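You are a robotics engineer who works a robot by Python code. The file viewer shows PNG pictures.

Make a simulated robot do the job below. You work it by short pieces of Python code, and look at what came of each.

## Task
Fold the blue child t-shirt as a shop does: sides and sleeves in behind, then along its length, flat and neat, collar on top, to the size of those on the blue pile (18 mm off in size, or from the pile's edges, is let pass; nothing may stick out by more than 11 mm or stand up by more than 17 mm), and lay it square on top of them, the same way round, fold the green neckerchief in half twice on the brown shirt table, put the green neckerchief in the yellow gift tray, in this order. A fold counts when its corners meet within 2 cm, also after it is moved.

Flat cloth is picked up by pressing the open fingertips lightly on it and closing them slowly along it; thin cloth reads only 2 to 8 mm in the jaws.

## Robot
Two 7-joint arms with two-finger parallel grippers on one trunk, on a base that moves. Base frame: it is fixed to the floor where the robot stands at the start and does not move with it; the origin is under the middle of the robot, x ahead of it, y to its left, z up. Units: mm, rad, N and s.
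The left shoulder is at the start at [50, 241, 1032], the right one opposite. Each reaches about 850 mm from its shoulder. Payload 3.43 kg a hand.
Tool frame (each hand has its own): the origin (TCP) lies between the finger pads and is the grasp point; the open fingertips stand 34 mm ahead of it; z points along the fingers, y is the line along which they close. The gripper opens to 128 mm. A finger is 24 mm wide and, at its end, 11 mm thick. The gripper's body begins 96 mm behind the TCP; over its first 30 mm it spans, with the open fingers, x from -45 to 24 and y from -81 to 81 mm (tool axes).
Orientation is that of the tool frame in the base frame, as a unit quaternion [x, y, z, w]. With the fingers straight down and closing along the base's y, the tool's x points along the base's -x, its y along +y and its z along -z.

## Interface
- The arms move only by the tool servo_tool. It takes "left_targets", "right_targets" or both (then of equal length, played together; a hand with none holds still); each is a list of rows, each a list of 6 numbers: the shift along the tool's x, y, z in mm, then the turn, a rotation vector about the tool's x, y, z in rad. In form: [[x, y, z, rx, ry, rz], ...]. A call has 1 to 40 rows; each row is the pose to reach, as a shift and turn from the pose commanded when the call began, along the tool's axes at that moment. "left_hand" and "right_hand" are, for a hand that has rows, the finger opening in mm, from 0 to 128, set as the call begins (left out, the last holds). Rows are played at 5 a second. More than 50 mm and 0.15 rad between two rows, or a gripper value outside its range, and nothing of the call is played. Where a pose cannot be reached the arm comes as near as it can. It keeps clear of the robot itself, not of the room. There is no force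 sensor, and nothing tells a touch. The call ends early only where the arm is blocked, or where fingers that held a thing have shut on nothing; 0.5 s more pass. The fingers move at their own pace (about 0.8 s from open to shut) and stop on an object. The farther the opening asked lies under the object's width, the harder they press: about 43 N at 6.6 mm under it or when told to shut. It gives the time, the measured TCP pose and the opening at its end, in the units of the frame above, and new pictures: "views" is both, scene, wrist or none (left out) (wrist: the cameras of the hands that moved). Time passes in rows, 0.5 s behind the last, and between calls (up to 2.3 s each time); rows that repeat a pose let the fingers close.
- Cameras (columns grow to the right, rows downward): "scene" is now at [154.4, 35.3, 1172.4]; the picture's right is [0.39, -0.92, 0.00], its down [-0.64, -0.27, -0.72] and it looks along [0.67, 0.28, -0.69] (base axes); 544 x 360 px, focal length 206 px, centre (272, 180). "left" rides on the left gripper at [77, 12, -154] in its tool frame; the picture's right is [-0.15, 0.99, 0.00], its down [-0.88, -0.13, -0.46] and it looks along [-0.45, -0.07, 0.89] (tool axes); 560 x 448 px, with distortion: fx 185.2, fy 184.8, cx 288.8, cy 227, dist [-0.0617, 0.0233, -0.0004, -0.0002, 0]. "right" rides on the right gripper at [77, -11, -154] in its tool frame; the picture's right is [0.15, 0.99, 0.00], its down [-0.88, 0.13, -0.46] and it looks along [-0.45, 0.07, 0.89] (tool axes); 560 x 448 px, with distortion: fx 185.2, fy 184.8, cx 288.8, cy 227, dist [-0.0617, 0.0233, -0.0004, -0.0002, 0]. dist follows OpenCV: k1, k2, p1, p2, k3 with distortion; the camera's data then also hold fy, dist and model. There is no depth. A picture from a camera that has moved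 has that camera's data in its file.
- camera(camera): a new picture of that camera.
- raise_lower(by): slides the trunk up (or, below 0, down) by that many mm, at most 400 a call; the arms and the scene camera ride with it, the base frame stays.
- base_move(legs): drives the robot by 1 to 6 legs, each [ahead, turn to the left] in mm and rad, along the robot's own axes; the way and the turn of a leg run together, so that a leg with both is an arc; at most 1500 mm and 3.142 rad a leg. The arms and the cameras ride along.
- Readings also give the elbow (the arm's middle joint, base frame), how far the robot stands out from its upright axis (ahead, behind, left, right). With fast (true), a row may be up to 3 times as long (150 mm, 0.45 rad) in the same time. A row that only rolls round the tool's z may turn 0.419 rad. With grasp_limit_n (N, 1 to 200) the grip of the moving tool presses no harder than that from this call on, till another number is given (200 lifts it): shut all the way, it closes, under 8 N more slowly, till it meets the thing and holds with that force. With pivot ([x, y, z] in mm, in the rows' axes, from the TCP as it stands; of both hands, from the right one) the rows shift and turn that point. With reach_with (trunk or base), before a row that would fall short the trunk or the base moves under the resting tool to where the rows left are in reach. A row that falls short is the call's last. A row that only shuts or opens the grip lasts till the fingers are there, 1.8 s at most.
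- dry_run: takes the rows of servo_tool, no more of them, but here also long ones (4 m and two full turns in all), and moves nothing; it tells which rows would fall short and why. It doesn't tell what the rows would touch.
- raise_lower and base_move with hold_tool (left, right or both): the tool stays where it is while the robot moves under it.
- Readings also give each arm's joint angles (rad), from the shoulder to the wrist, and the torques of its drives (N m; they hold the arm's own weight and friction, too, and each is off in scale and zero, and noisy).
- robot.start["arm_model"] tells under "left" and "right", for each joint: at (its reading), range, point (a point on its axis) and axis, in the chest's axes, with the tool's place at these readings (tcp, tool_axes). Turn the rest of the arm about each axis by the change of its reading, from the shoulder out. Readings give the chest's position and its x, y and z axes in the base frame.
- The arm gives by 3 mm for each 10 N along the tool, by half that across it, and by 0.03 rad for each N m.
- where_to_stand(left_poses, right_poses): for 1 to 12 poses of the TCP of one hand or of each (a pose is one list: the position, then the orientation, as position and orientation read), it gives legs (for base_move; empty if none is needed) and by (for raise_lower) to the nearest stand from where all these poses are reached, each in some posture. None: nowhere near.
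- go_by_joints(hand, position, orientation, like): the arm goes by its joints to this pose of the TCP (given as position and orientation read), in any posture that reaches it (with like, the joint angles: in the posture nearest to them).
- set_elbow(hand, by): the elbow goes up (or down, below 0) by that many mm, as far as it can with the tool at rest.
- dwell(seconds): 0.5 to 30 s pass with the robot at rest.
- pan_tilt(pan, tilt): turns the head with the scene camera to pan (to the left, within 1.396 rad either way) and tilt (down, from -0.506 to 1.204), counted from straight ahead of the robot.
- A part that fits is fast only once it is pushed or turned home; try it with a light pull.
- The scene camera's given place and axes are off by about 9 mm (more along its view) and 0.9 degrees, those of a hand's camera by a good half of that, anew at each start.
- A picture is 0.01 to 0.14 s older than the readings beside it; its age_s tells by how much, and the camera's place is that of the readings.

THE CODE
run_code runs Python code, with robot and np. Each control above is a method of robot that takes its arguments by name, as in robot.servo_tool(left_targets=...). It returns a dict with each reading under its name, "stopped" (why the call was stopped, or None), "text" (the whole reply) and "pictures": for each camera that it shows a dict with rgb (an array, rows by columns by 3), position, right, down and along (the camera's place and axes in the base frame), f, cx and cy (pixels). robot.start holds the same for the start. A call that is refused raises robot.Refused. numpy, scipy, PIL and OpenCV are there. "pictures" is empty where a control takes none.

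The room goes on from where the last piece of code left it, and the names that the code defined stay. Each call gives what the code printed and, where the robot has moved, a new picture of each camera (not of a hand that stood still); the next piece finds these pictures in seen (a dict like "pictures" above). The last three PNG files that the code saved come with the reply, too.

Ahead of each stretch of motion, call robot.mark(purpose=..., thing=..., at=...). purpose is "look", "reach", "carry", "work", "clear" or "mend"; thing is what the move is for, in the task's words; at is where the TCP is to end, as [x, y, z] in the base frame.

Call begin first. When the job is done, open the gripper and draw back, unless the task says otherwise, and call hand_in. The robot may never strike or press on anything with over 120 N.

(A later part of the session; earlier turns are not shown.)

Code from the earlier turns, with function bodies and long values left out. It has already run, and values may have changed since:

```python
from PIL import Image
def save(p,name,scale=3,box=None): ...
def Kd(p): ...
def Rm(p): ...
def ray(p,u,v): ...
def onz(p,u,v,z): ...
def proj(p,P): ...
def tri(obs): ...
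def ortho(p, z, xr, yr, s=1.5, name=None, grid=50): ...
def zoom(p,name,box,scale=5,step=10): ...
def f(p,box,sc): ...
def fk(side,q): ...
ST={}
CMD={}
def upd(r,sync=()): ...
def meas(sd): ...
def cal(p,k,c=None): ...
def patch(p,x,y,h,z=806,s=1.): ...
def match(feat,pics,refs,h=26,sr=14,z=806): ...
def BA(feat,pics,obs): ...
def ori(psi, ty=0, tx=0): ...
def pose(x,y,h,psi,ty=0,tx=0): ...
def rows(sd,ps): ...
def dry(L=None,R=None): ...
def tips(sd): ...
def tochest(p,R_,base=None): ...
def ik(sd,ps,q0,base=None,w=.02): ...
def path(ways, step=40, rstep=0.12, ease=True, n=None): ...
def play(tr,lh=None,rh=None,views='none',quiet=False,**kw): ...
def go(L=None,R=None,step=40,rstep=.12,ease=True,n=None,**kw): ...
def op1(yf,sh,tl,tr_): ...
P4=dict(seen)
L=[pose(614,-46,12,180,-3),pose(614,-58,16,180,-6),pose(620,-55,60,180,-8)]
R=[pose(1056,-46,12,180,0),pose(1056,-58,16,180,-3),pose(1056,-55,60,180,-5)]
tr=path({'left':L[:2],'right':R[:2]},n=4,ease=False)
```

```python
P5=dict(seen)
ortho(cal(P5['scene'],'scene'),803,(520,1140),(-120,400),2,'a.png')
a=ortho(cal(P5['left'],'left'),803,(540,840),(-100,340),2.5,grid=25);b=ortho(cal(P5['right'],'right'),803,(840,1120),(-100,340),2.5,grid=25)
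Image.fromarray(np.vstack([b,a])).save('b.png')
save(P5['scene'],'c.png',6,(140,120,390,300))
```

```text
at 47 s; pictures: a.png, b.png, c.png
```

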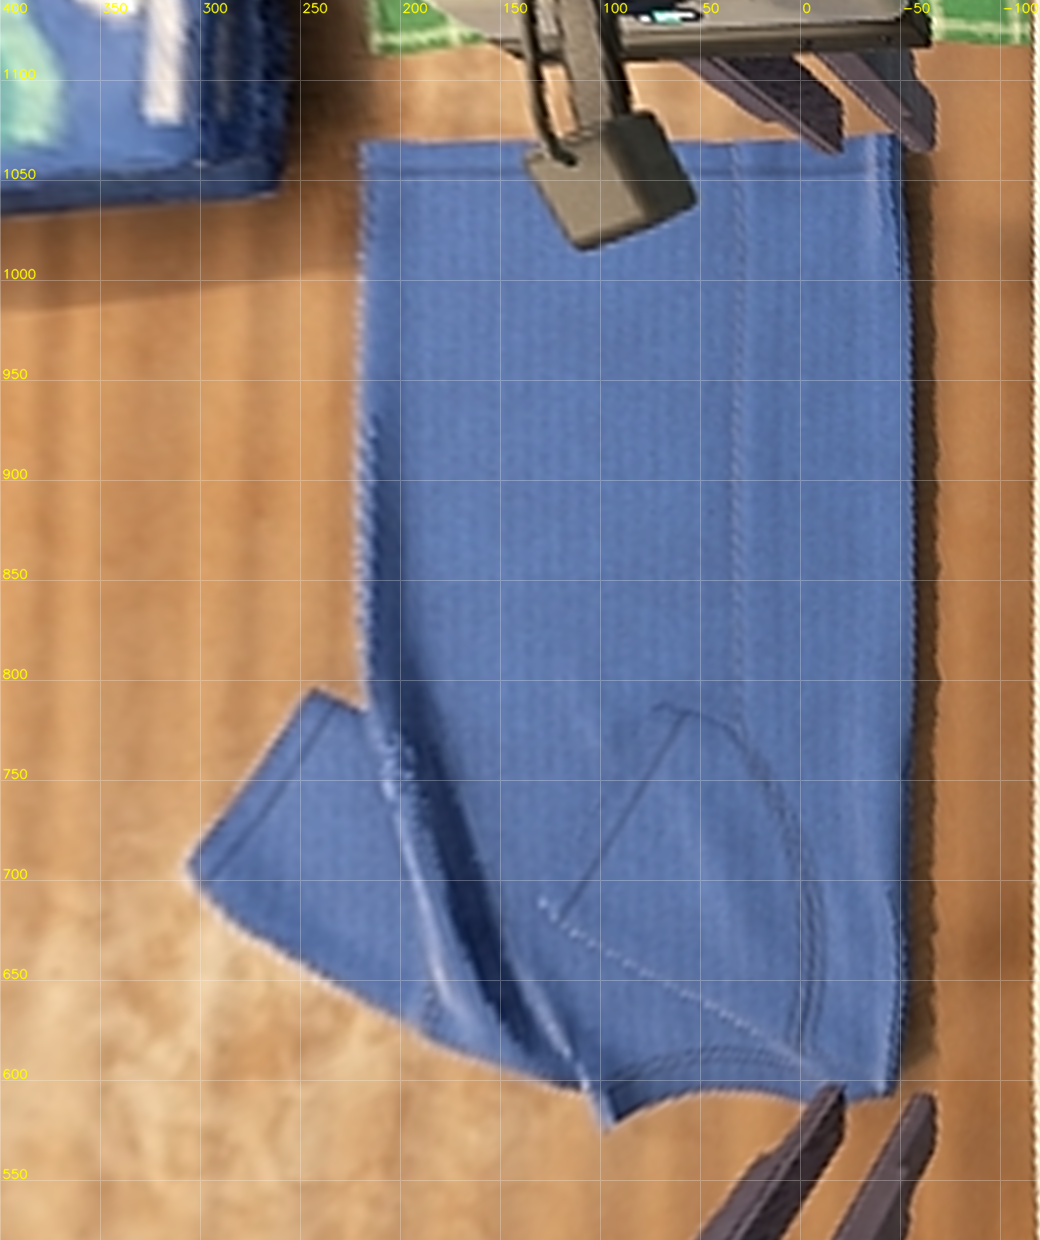

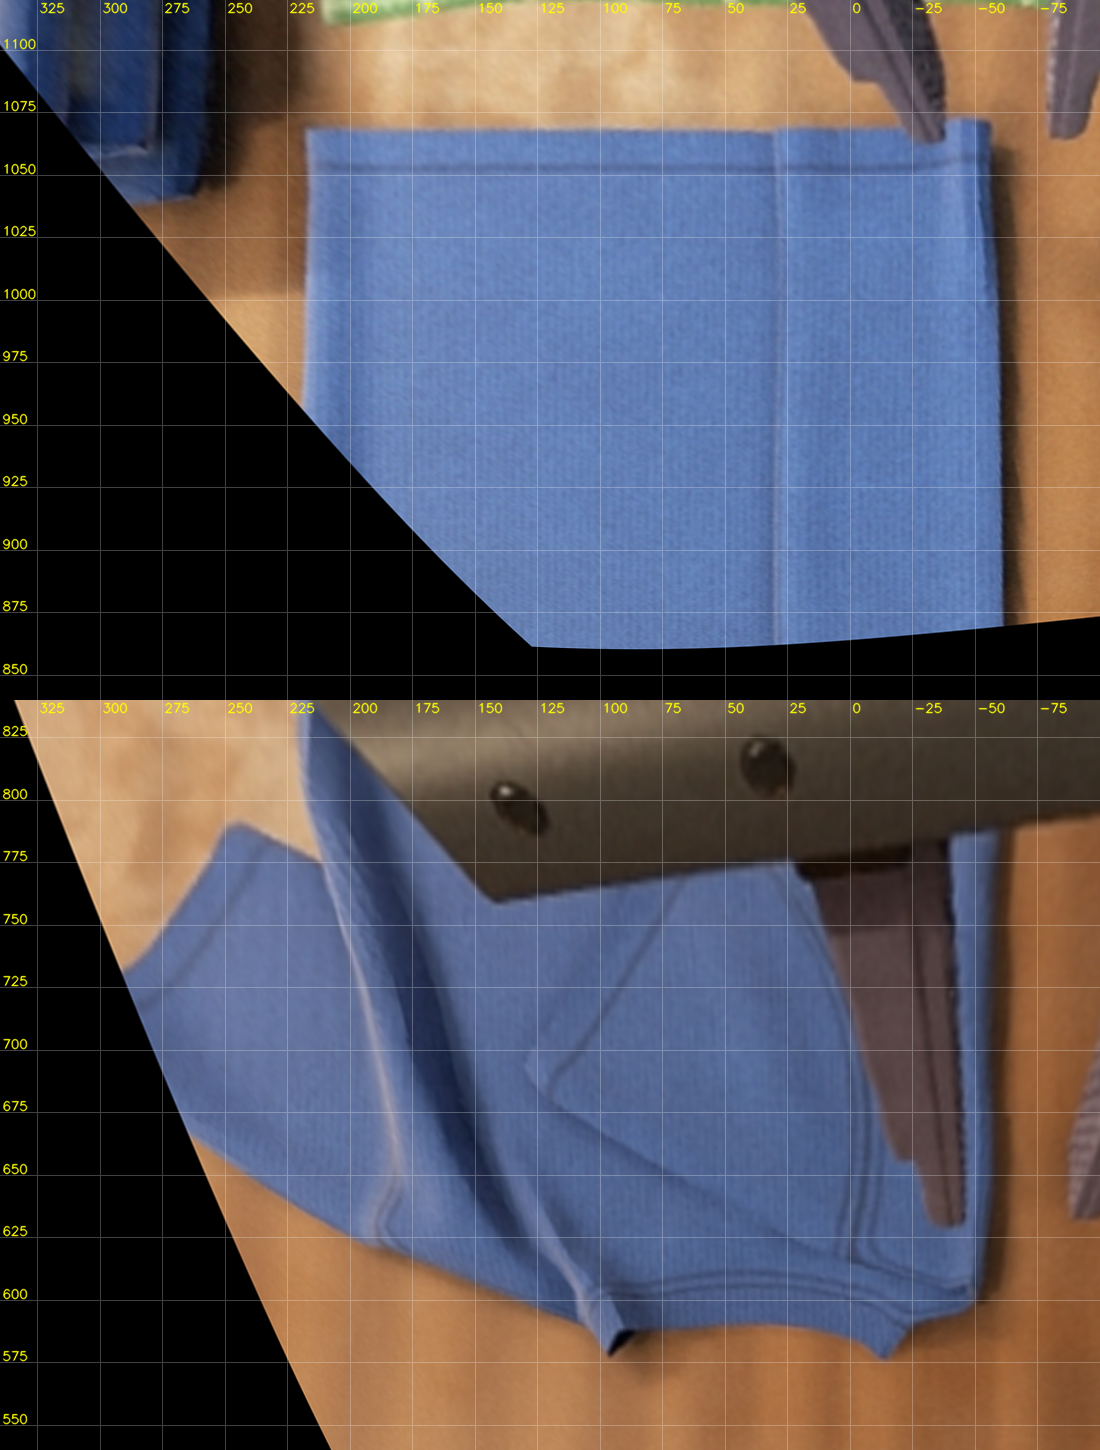

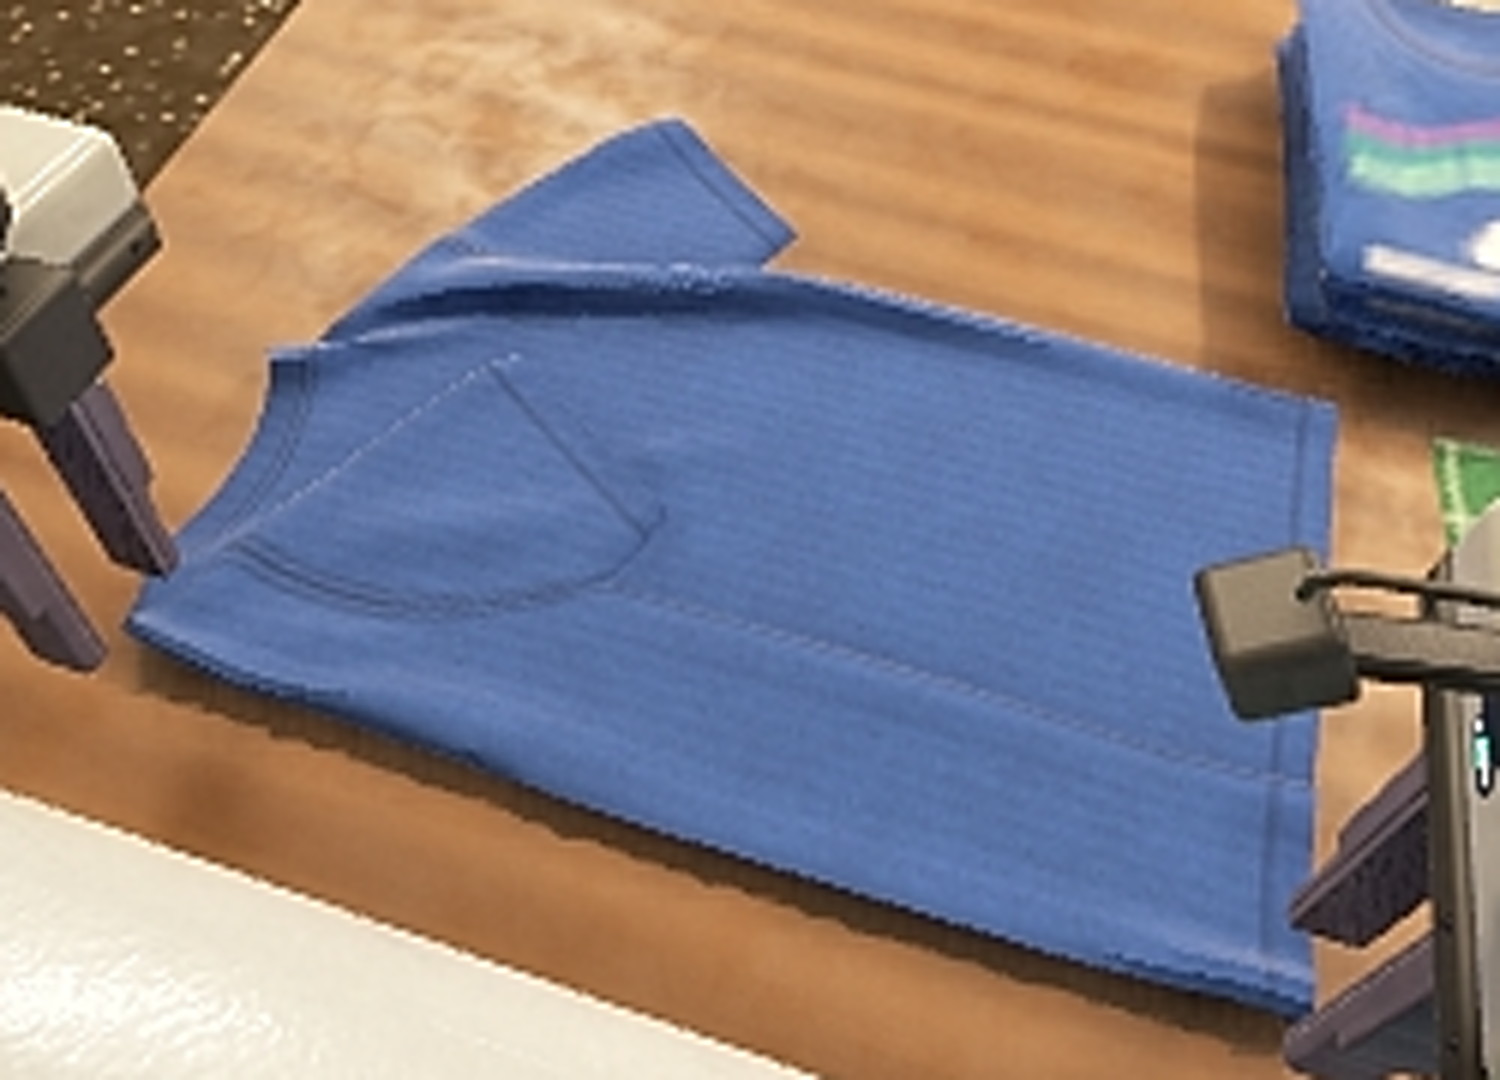

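```python
robot.mark(purpose="reach",thing="blue child t-shirt",at=[1052,195,834])
r=go([pose(660,120,75,180,0),pose(703,281,40,180)],[pose(1054,80,65,180,0),pose(1052,195,35,180)],step=42,lh=34,rh=34,views='wrist')
p=r['pictures']
a=ortho(cal(p['left'],'left'),803,(560,820),(80,380),3,grid=25);b=ortho(cal(p['right'],'right'),803,(960,1100),(0,300),3,grid=25)
Image.fromarray(np.vstack([b,a])).save('a.png');P6=dict(p)
save(p['left'],'b.png',6,(190,140,380,290))
```

```text
left t 49.7 tips [703.5 280.   40.3] err [ 0.5 -0.7  0.3] rot 0.008 gap 34.3 q [1.485, 0.518, -1.592, 1.077, 1.539, -1.485, -1.007] tq [22.06, -0.36, 3.73, -0.13]
right t 49.7 tips [1052.6  194.8   34.4] err [ 0.7  0.  -0.6] rot 0.007 gap 34.3 q [1.812, 0.363, -2.119, 1.482, -1.276, 1.147, -0.585] tq [13.48, 0.67, 6.82, -1.54]
at 50 s; pictures: scene, right, left, a.png, b.png
```

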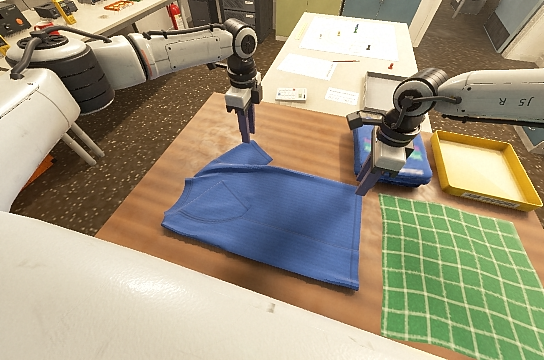

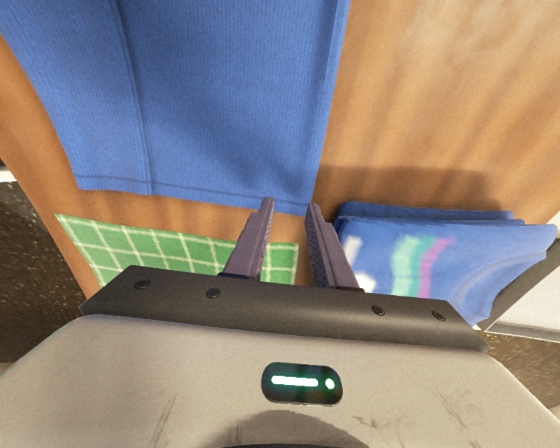

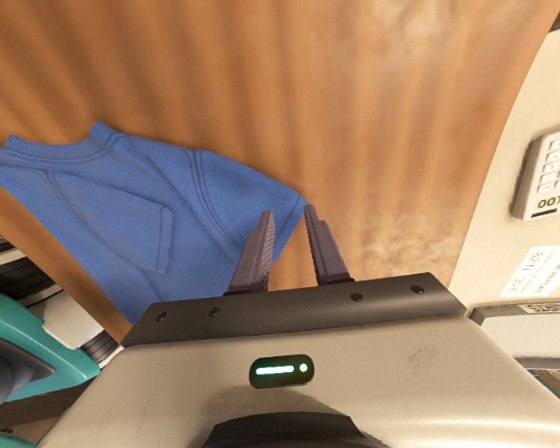

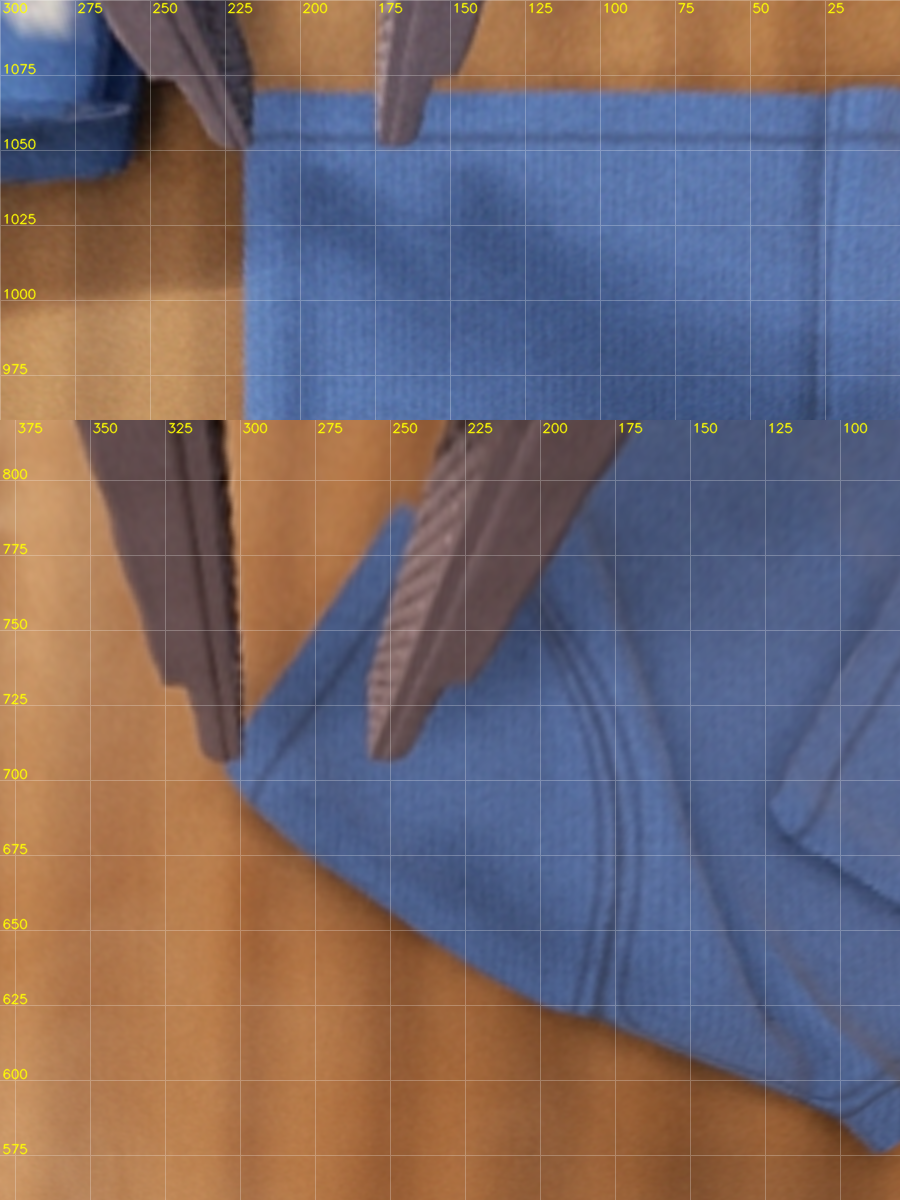

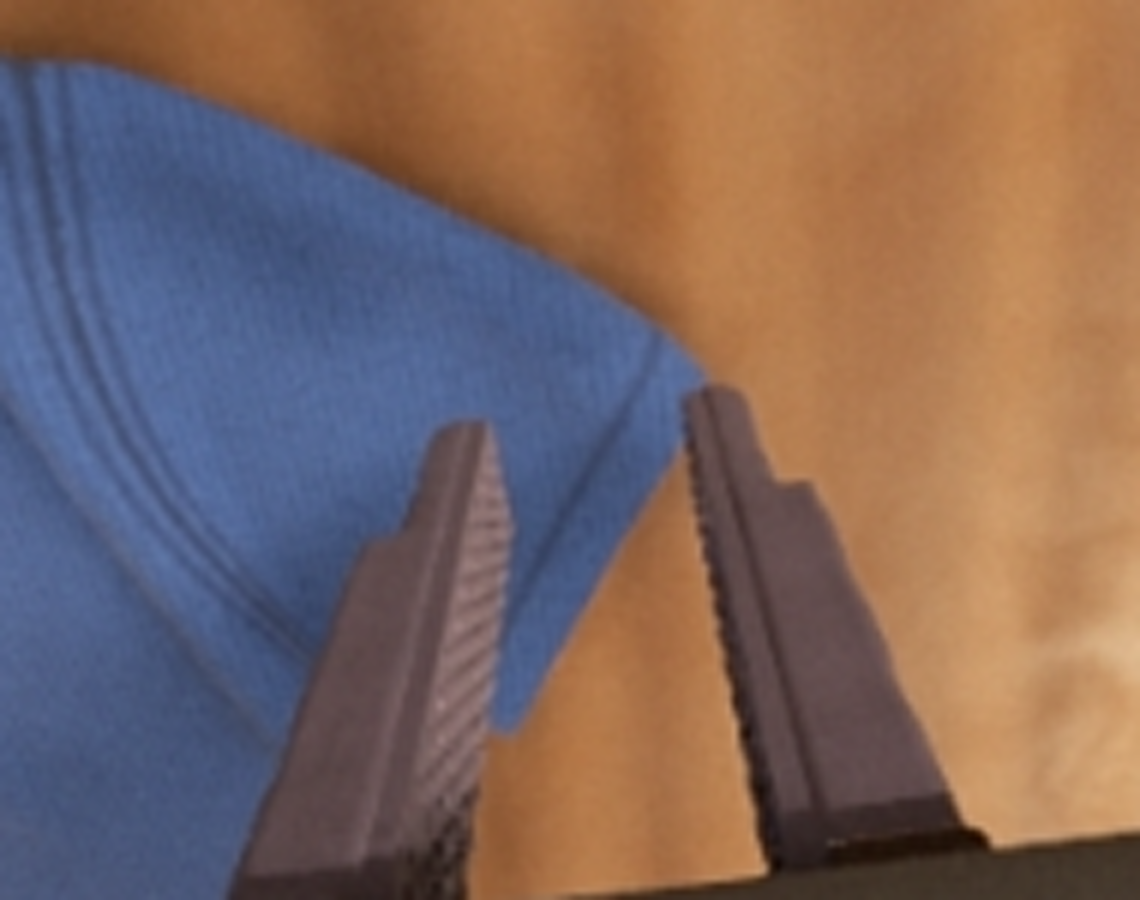

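```python
robot.mark(purpose="reach",thing="blue child t-shirt",at=[1054,195,834])
r=go([pose(706,279,0,180)],[pose(1054,195,0,180)],step=16)
robot.mark(purpose="work",thing="blue child t-shirt",at=[1054,208,841])
r=play({'left':[CMD['left']],'right':[CMD['right']]},lh=0,rh=0,grasp_limit_n=7.5,views='wrist')
save(r['pictures']['left'],'a.png',6,(220,160,360,280));save(r['pictures']['right'],'b.png',6,(220,160,360,280))
if min(r['left_finger_gap'],r['right_finger_gap'])>1.5:
    r=go([pose(705,281,8,180),pose(692,312,8,180)],[pose(1054,196,8,180),pose(1054,210,8,180)],step=14,grasp_limit_n=30,views='scene')
    ortho(cal(r['pictures']['scene'],'scene'),803,(520,1140),(-120,400),2,'c.png')
```

```text
left t 50.9 tips [706.5 278.1   2.3] err [ 0.5 -0.8  2.3] rot 0.002 gap 34.3 q [1.415, 0.503, -1.597, 1.059, 1.503, -1.419, -1.005] tq [18.41, -0.48, 3.03, 0.41]
right t 50.9 tips [1054.   195.1    2.2] err [0.1 0.1 2.2] rot 0.003 gap 34.3 q [1.747, 0.351, -2.14, 1.457, -1.319, 1.094, -0.578] tq [10.89, -0.18, 5.44, -1.51]
left t 53.4 tips [706.9 278.4   2.4] err [ 0.8 -0.4  2.4] rot 0.007 gap 2.7 q [1.415, 0.501, -1.593, 1.054, 1.504, -1.422, -1.012] tq [19.38, -0.44, 2.98, -0.25]
right t 53.4 tips [1053.8  195.5    2.3] err [-0.1  0.4  2.3] rot 0.005 gap 4.3 q [1.749, 0.353, -2.14, 1.461, -1.325, 1.093, -0.574] tq [11.73, 0.31, 5.59, -0.9]
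left t 55.0 tips [692.9 311.3   7.6] err [ 0.8 -0.5 -0.4] rot 0.008 gap 2.7 q [1.422, 0.396, -1.567, 0.789, 1.517, -1.44, -1.178] tq [23.03, -0.18, 2.95, -0.04]
right t 55.0 tips [1054.3  209.7    8.2] err [ 0.4 -0.4  0.2] rot 0.006 gap 3.9 q [1.742, 0.339, -2.122, 1.396, -1.302, 1.121, -0.623] tq [13.56, 0.54, 6.54, -1.35]
at 55 s; pictures: scene, right, left, a.png, b.png, c.png
```

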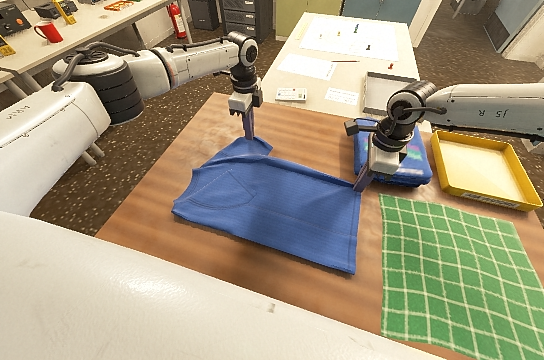

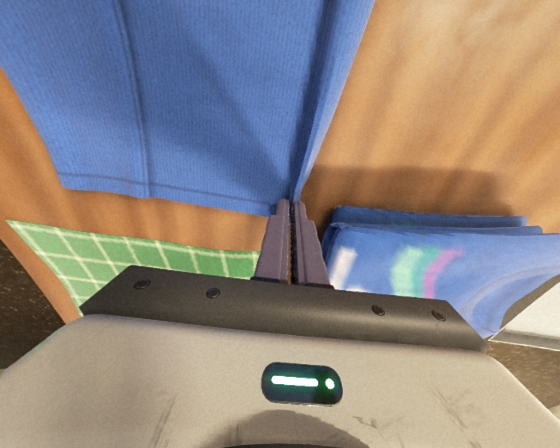

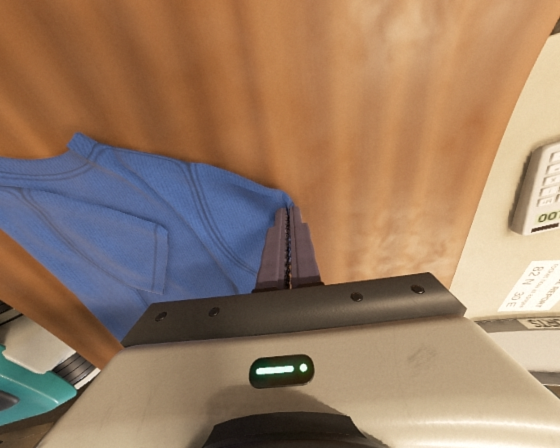

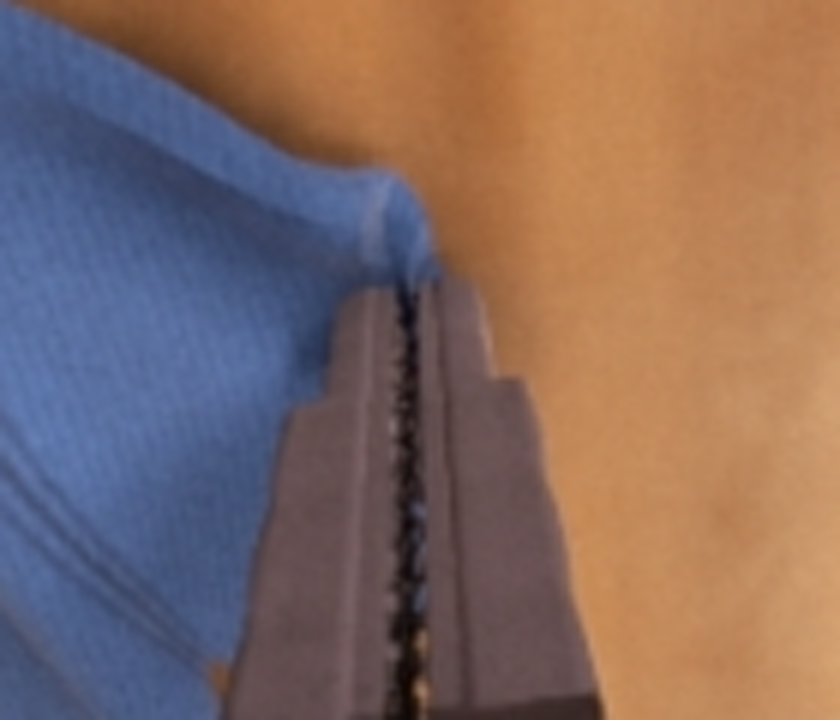

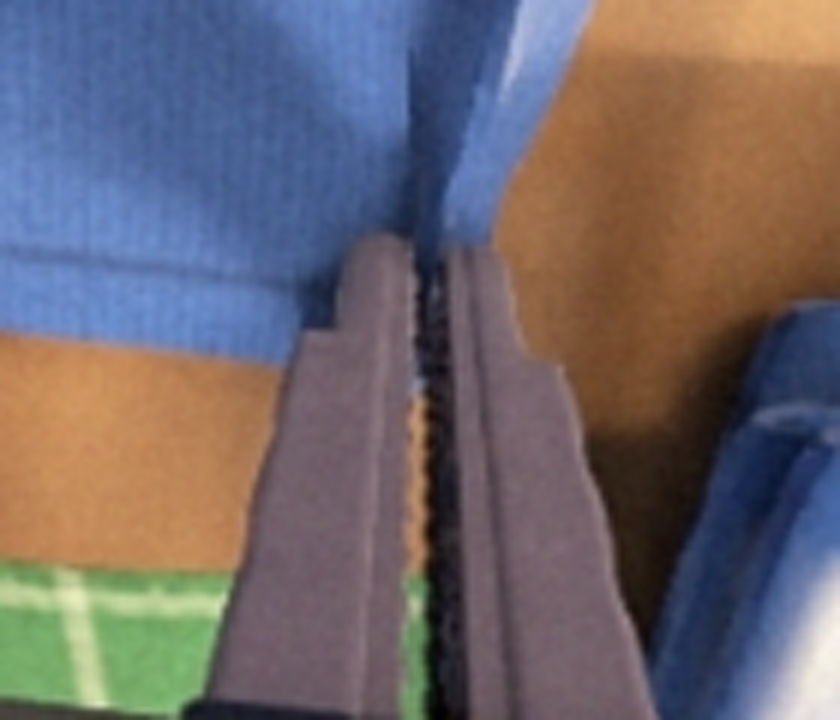

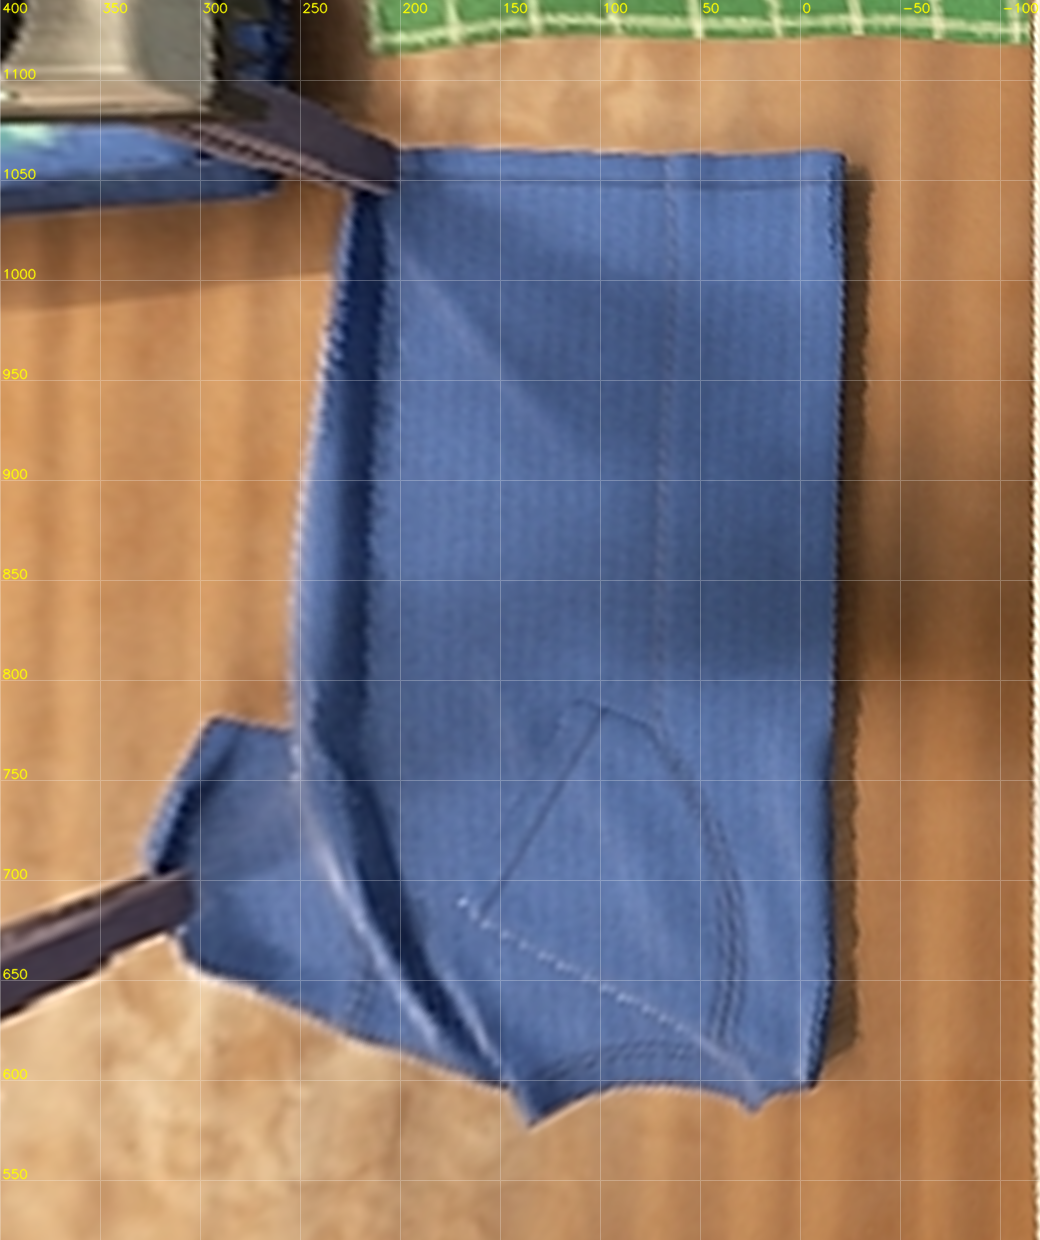

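```python
robot.mark(purpose="work",thing="blue child t-shirt",at=[686,179,972])
r=go([pose(688,298,68,180),pose(686,250,118,180),pose(685,179,138,180)],[pose(1054,203,30,180),pose(1055,188,42,180),pose(1055,169,47,180)],step=24,views='both')
p=r['pictures'];P7=dict(p)
ortho(cal(p['scene'],'scene'),803,(520,1140),(-120,400),2,'a.png')
save(p['scene'],'b.png',6,(140,90,390,290));save(p['left'],'c.png',4,(100,110,380,330))
```

```text
left t 57.5 tips [685.1 178.  138.8] err [ 0.  -0.9  0.8] rot 0.006 gap 2.7 q [1.655, 0.841, -1.536, 1.66, 1.641, -1.663, -0.749] tq [18.06, -1.25, 4.53, -0.85]
right t 57.5 tips [1055.4  169.2   47.3] err [0.5 0.1 0.3] rot 0.007 gap 3.9 q [1.878, 0.412, -2.133, 1.627, -1.29, 1.133, -0.504] tq [12.08, 0.38, 7.06, -2.05]
at 58 s; pictures: scene, right, left, a.png, b.png, c.png
```

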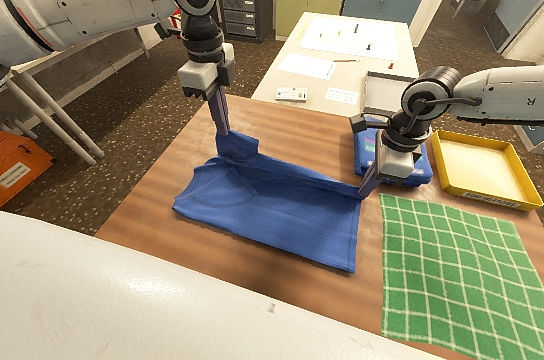

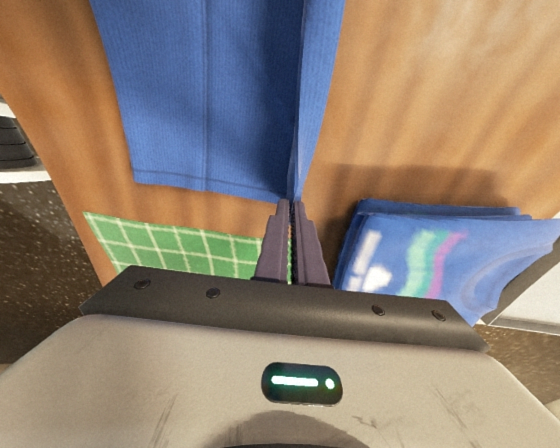

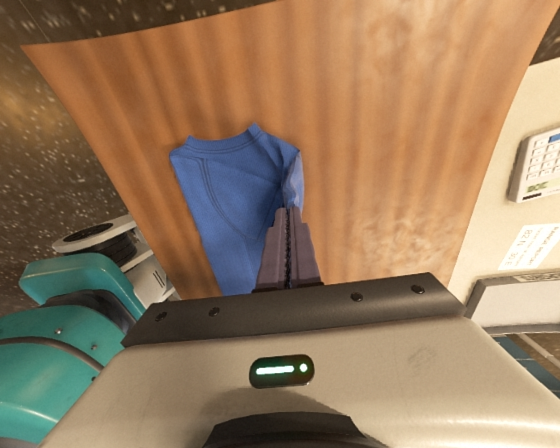

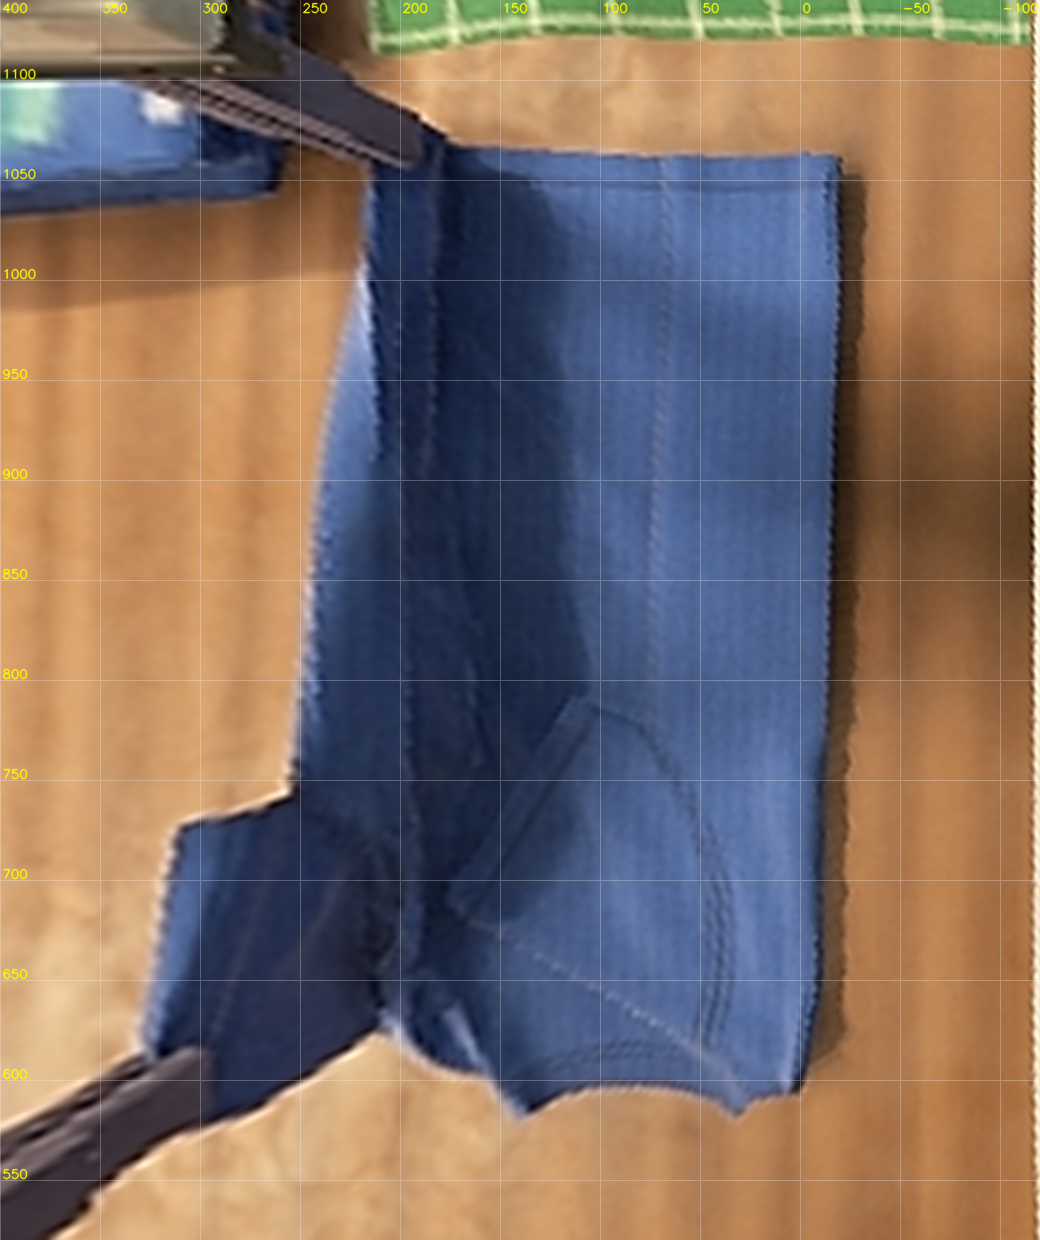

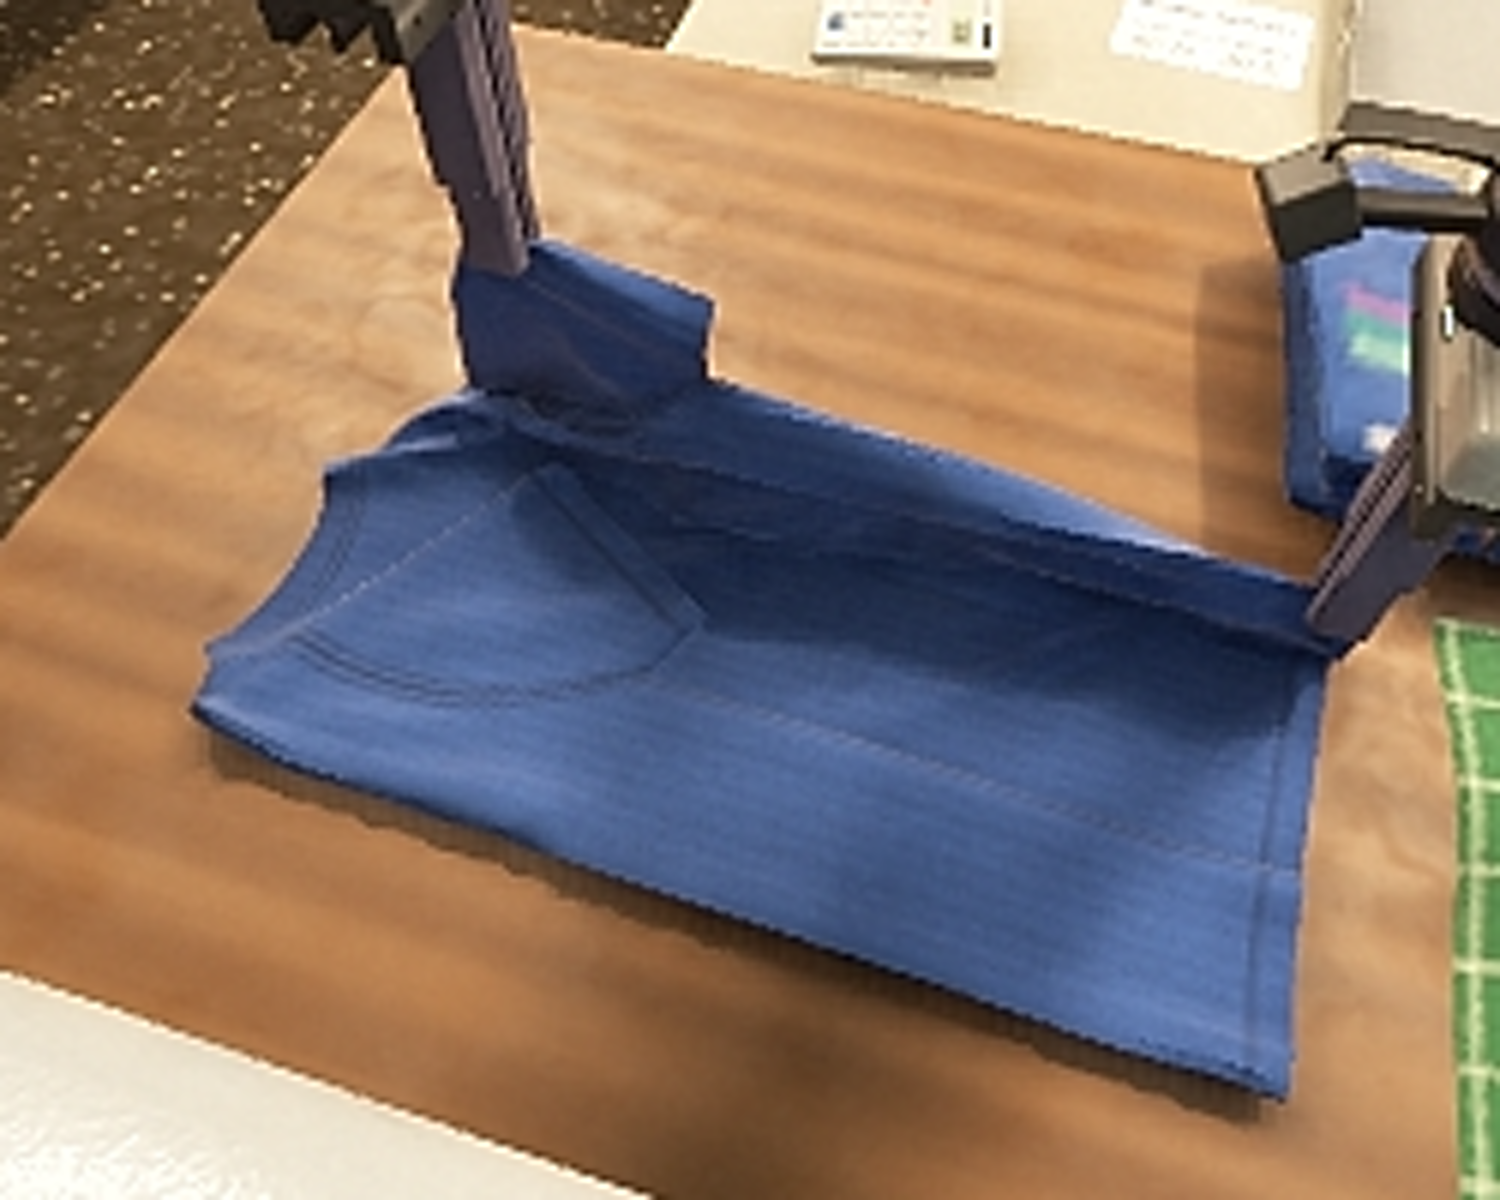

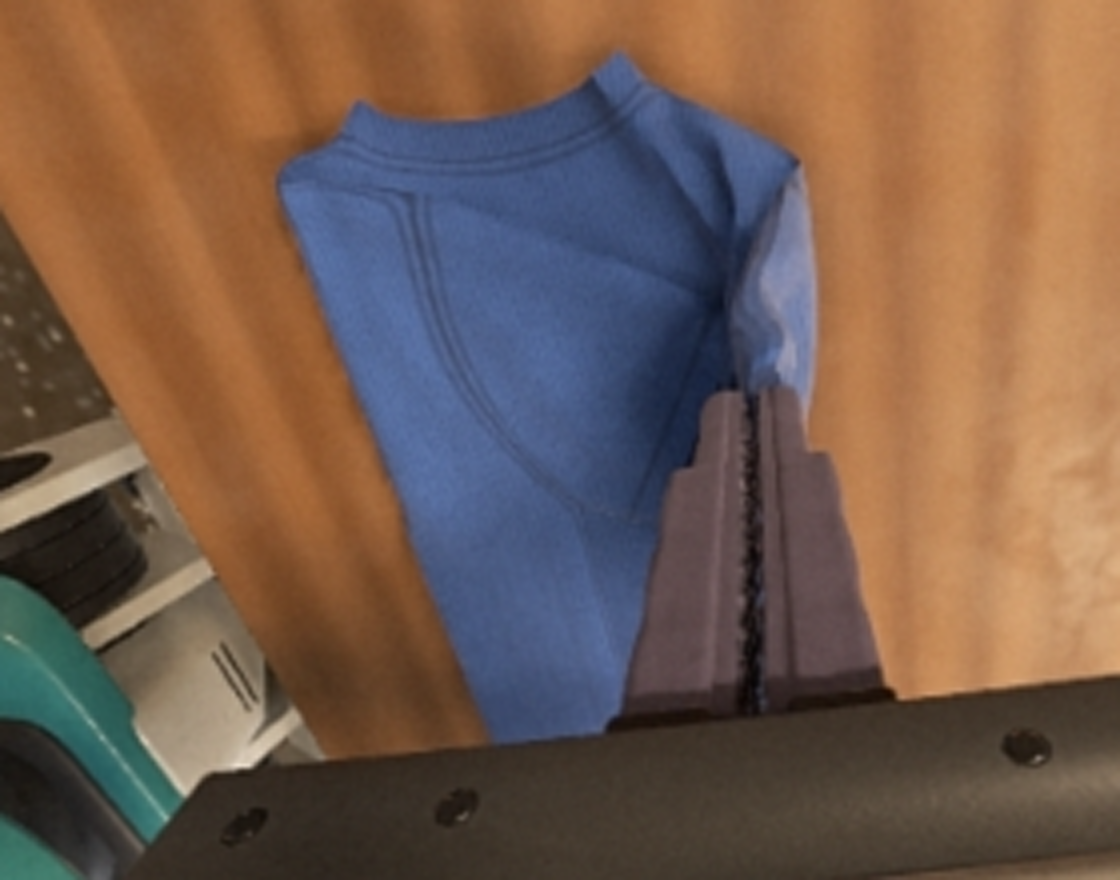

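```python
robot.mark(purpose="work",thing="blue child t-shirt",at=[686,53,850])
r=go([pose(686,120,118,180),pose(686,76,72,180),pose(686,54,22,180)],[pose(1053,153,41,180),pose(1052,140,30,180),pose(1051,133,16,180)],step=24,views='both')
p=r['pictures'];P8=dict(p)
ortho(cal(p['scene'],'scene'),806,(520,1140),(-120,300),2,'a.png')
save(p['scene'],'b.png',6,(140,110,390,290));save(p['left'],'c.png',4,(160,90,460,330))
```

```text
left t 60.4 tips [686.4  52.6  22.9] err [ 0.3 -1.3  0.9] rot 0.006 gap 2.7 q [1.428, 1.089, -1.655, 2.168, 1.4, -1.433, -0.48] tq [12.53, 0.27, 3.86, 0.36]
right t 60.4 tips [1051.6  133.2   15.9] err [ 0.7  0.1 -0.1] rot 0.007 gap 3.9 q [1.85, 0.422, -2.176, 1.759, -1.386, 1.051, -0.367] tq [11.28, -0.15, 6.89, -1.45]
at 61 s; pictures: scene, right, left, a.png, b.png, c.png
```

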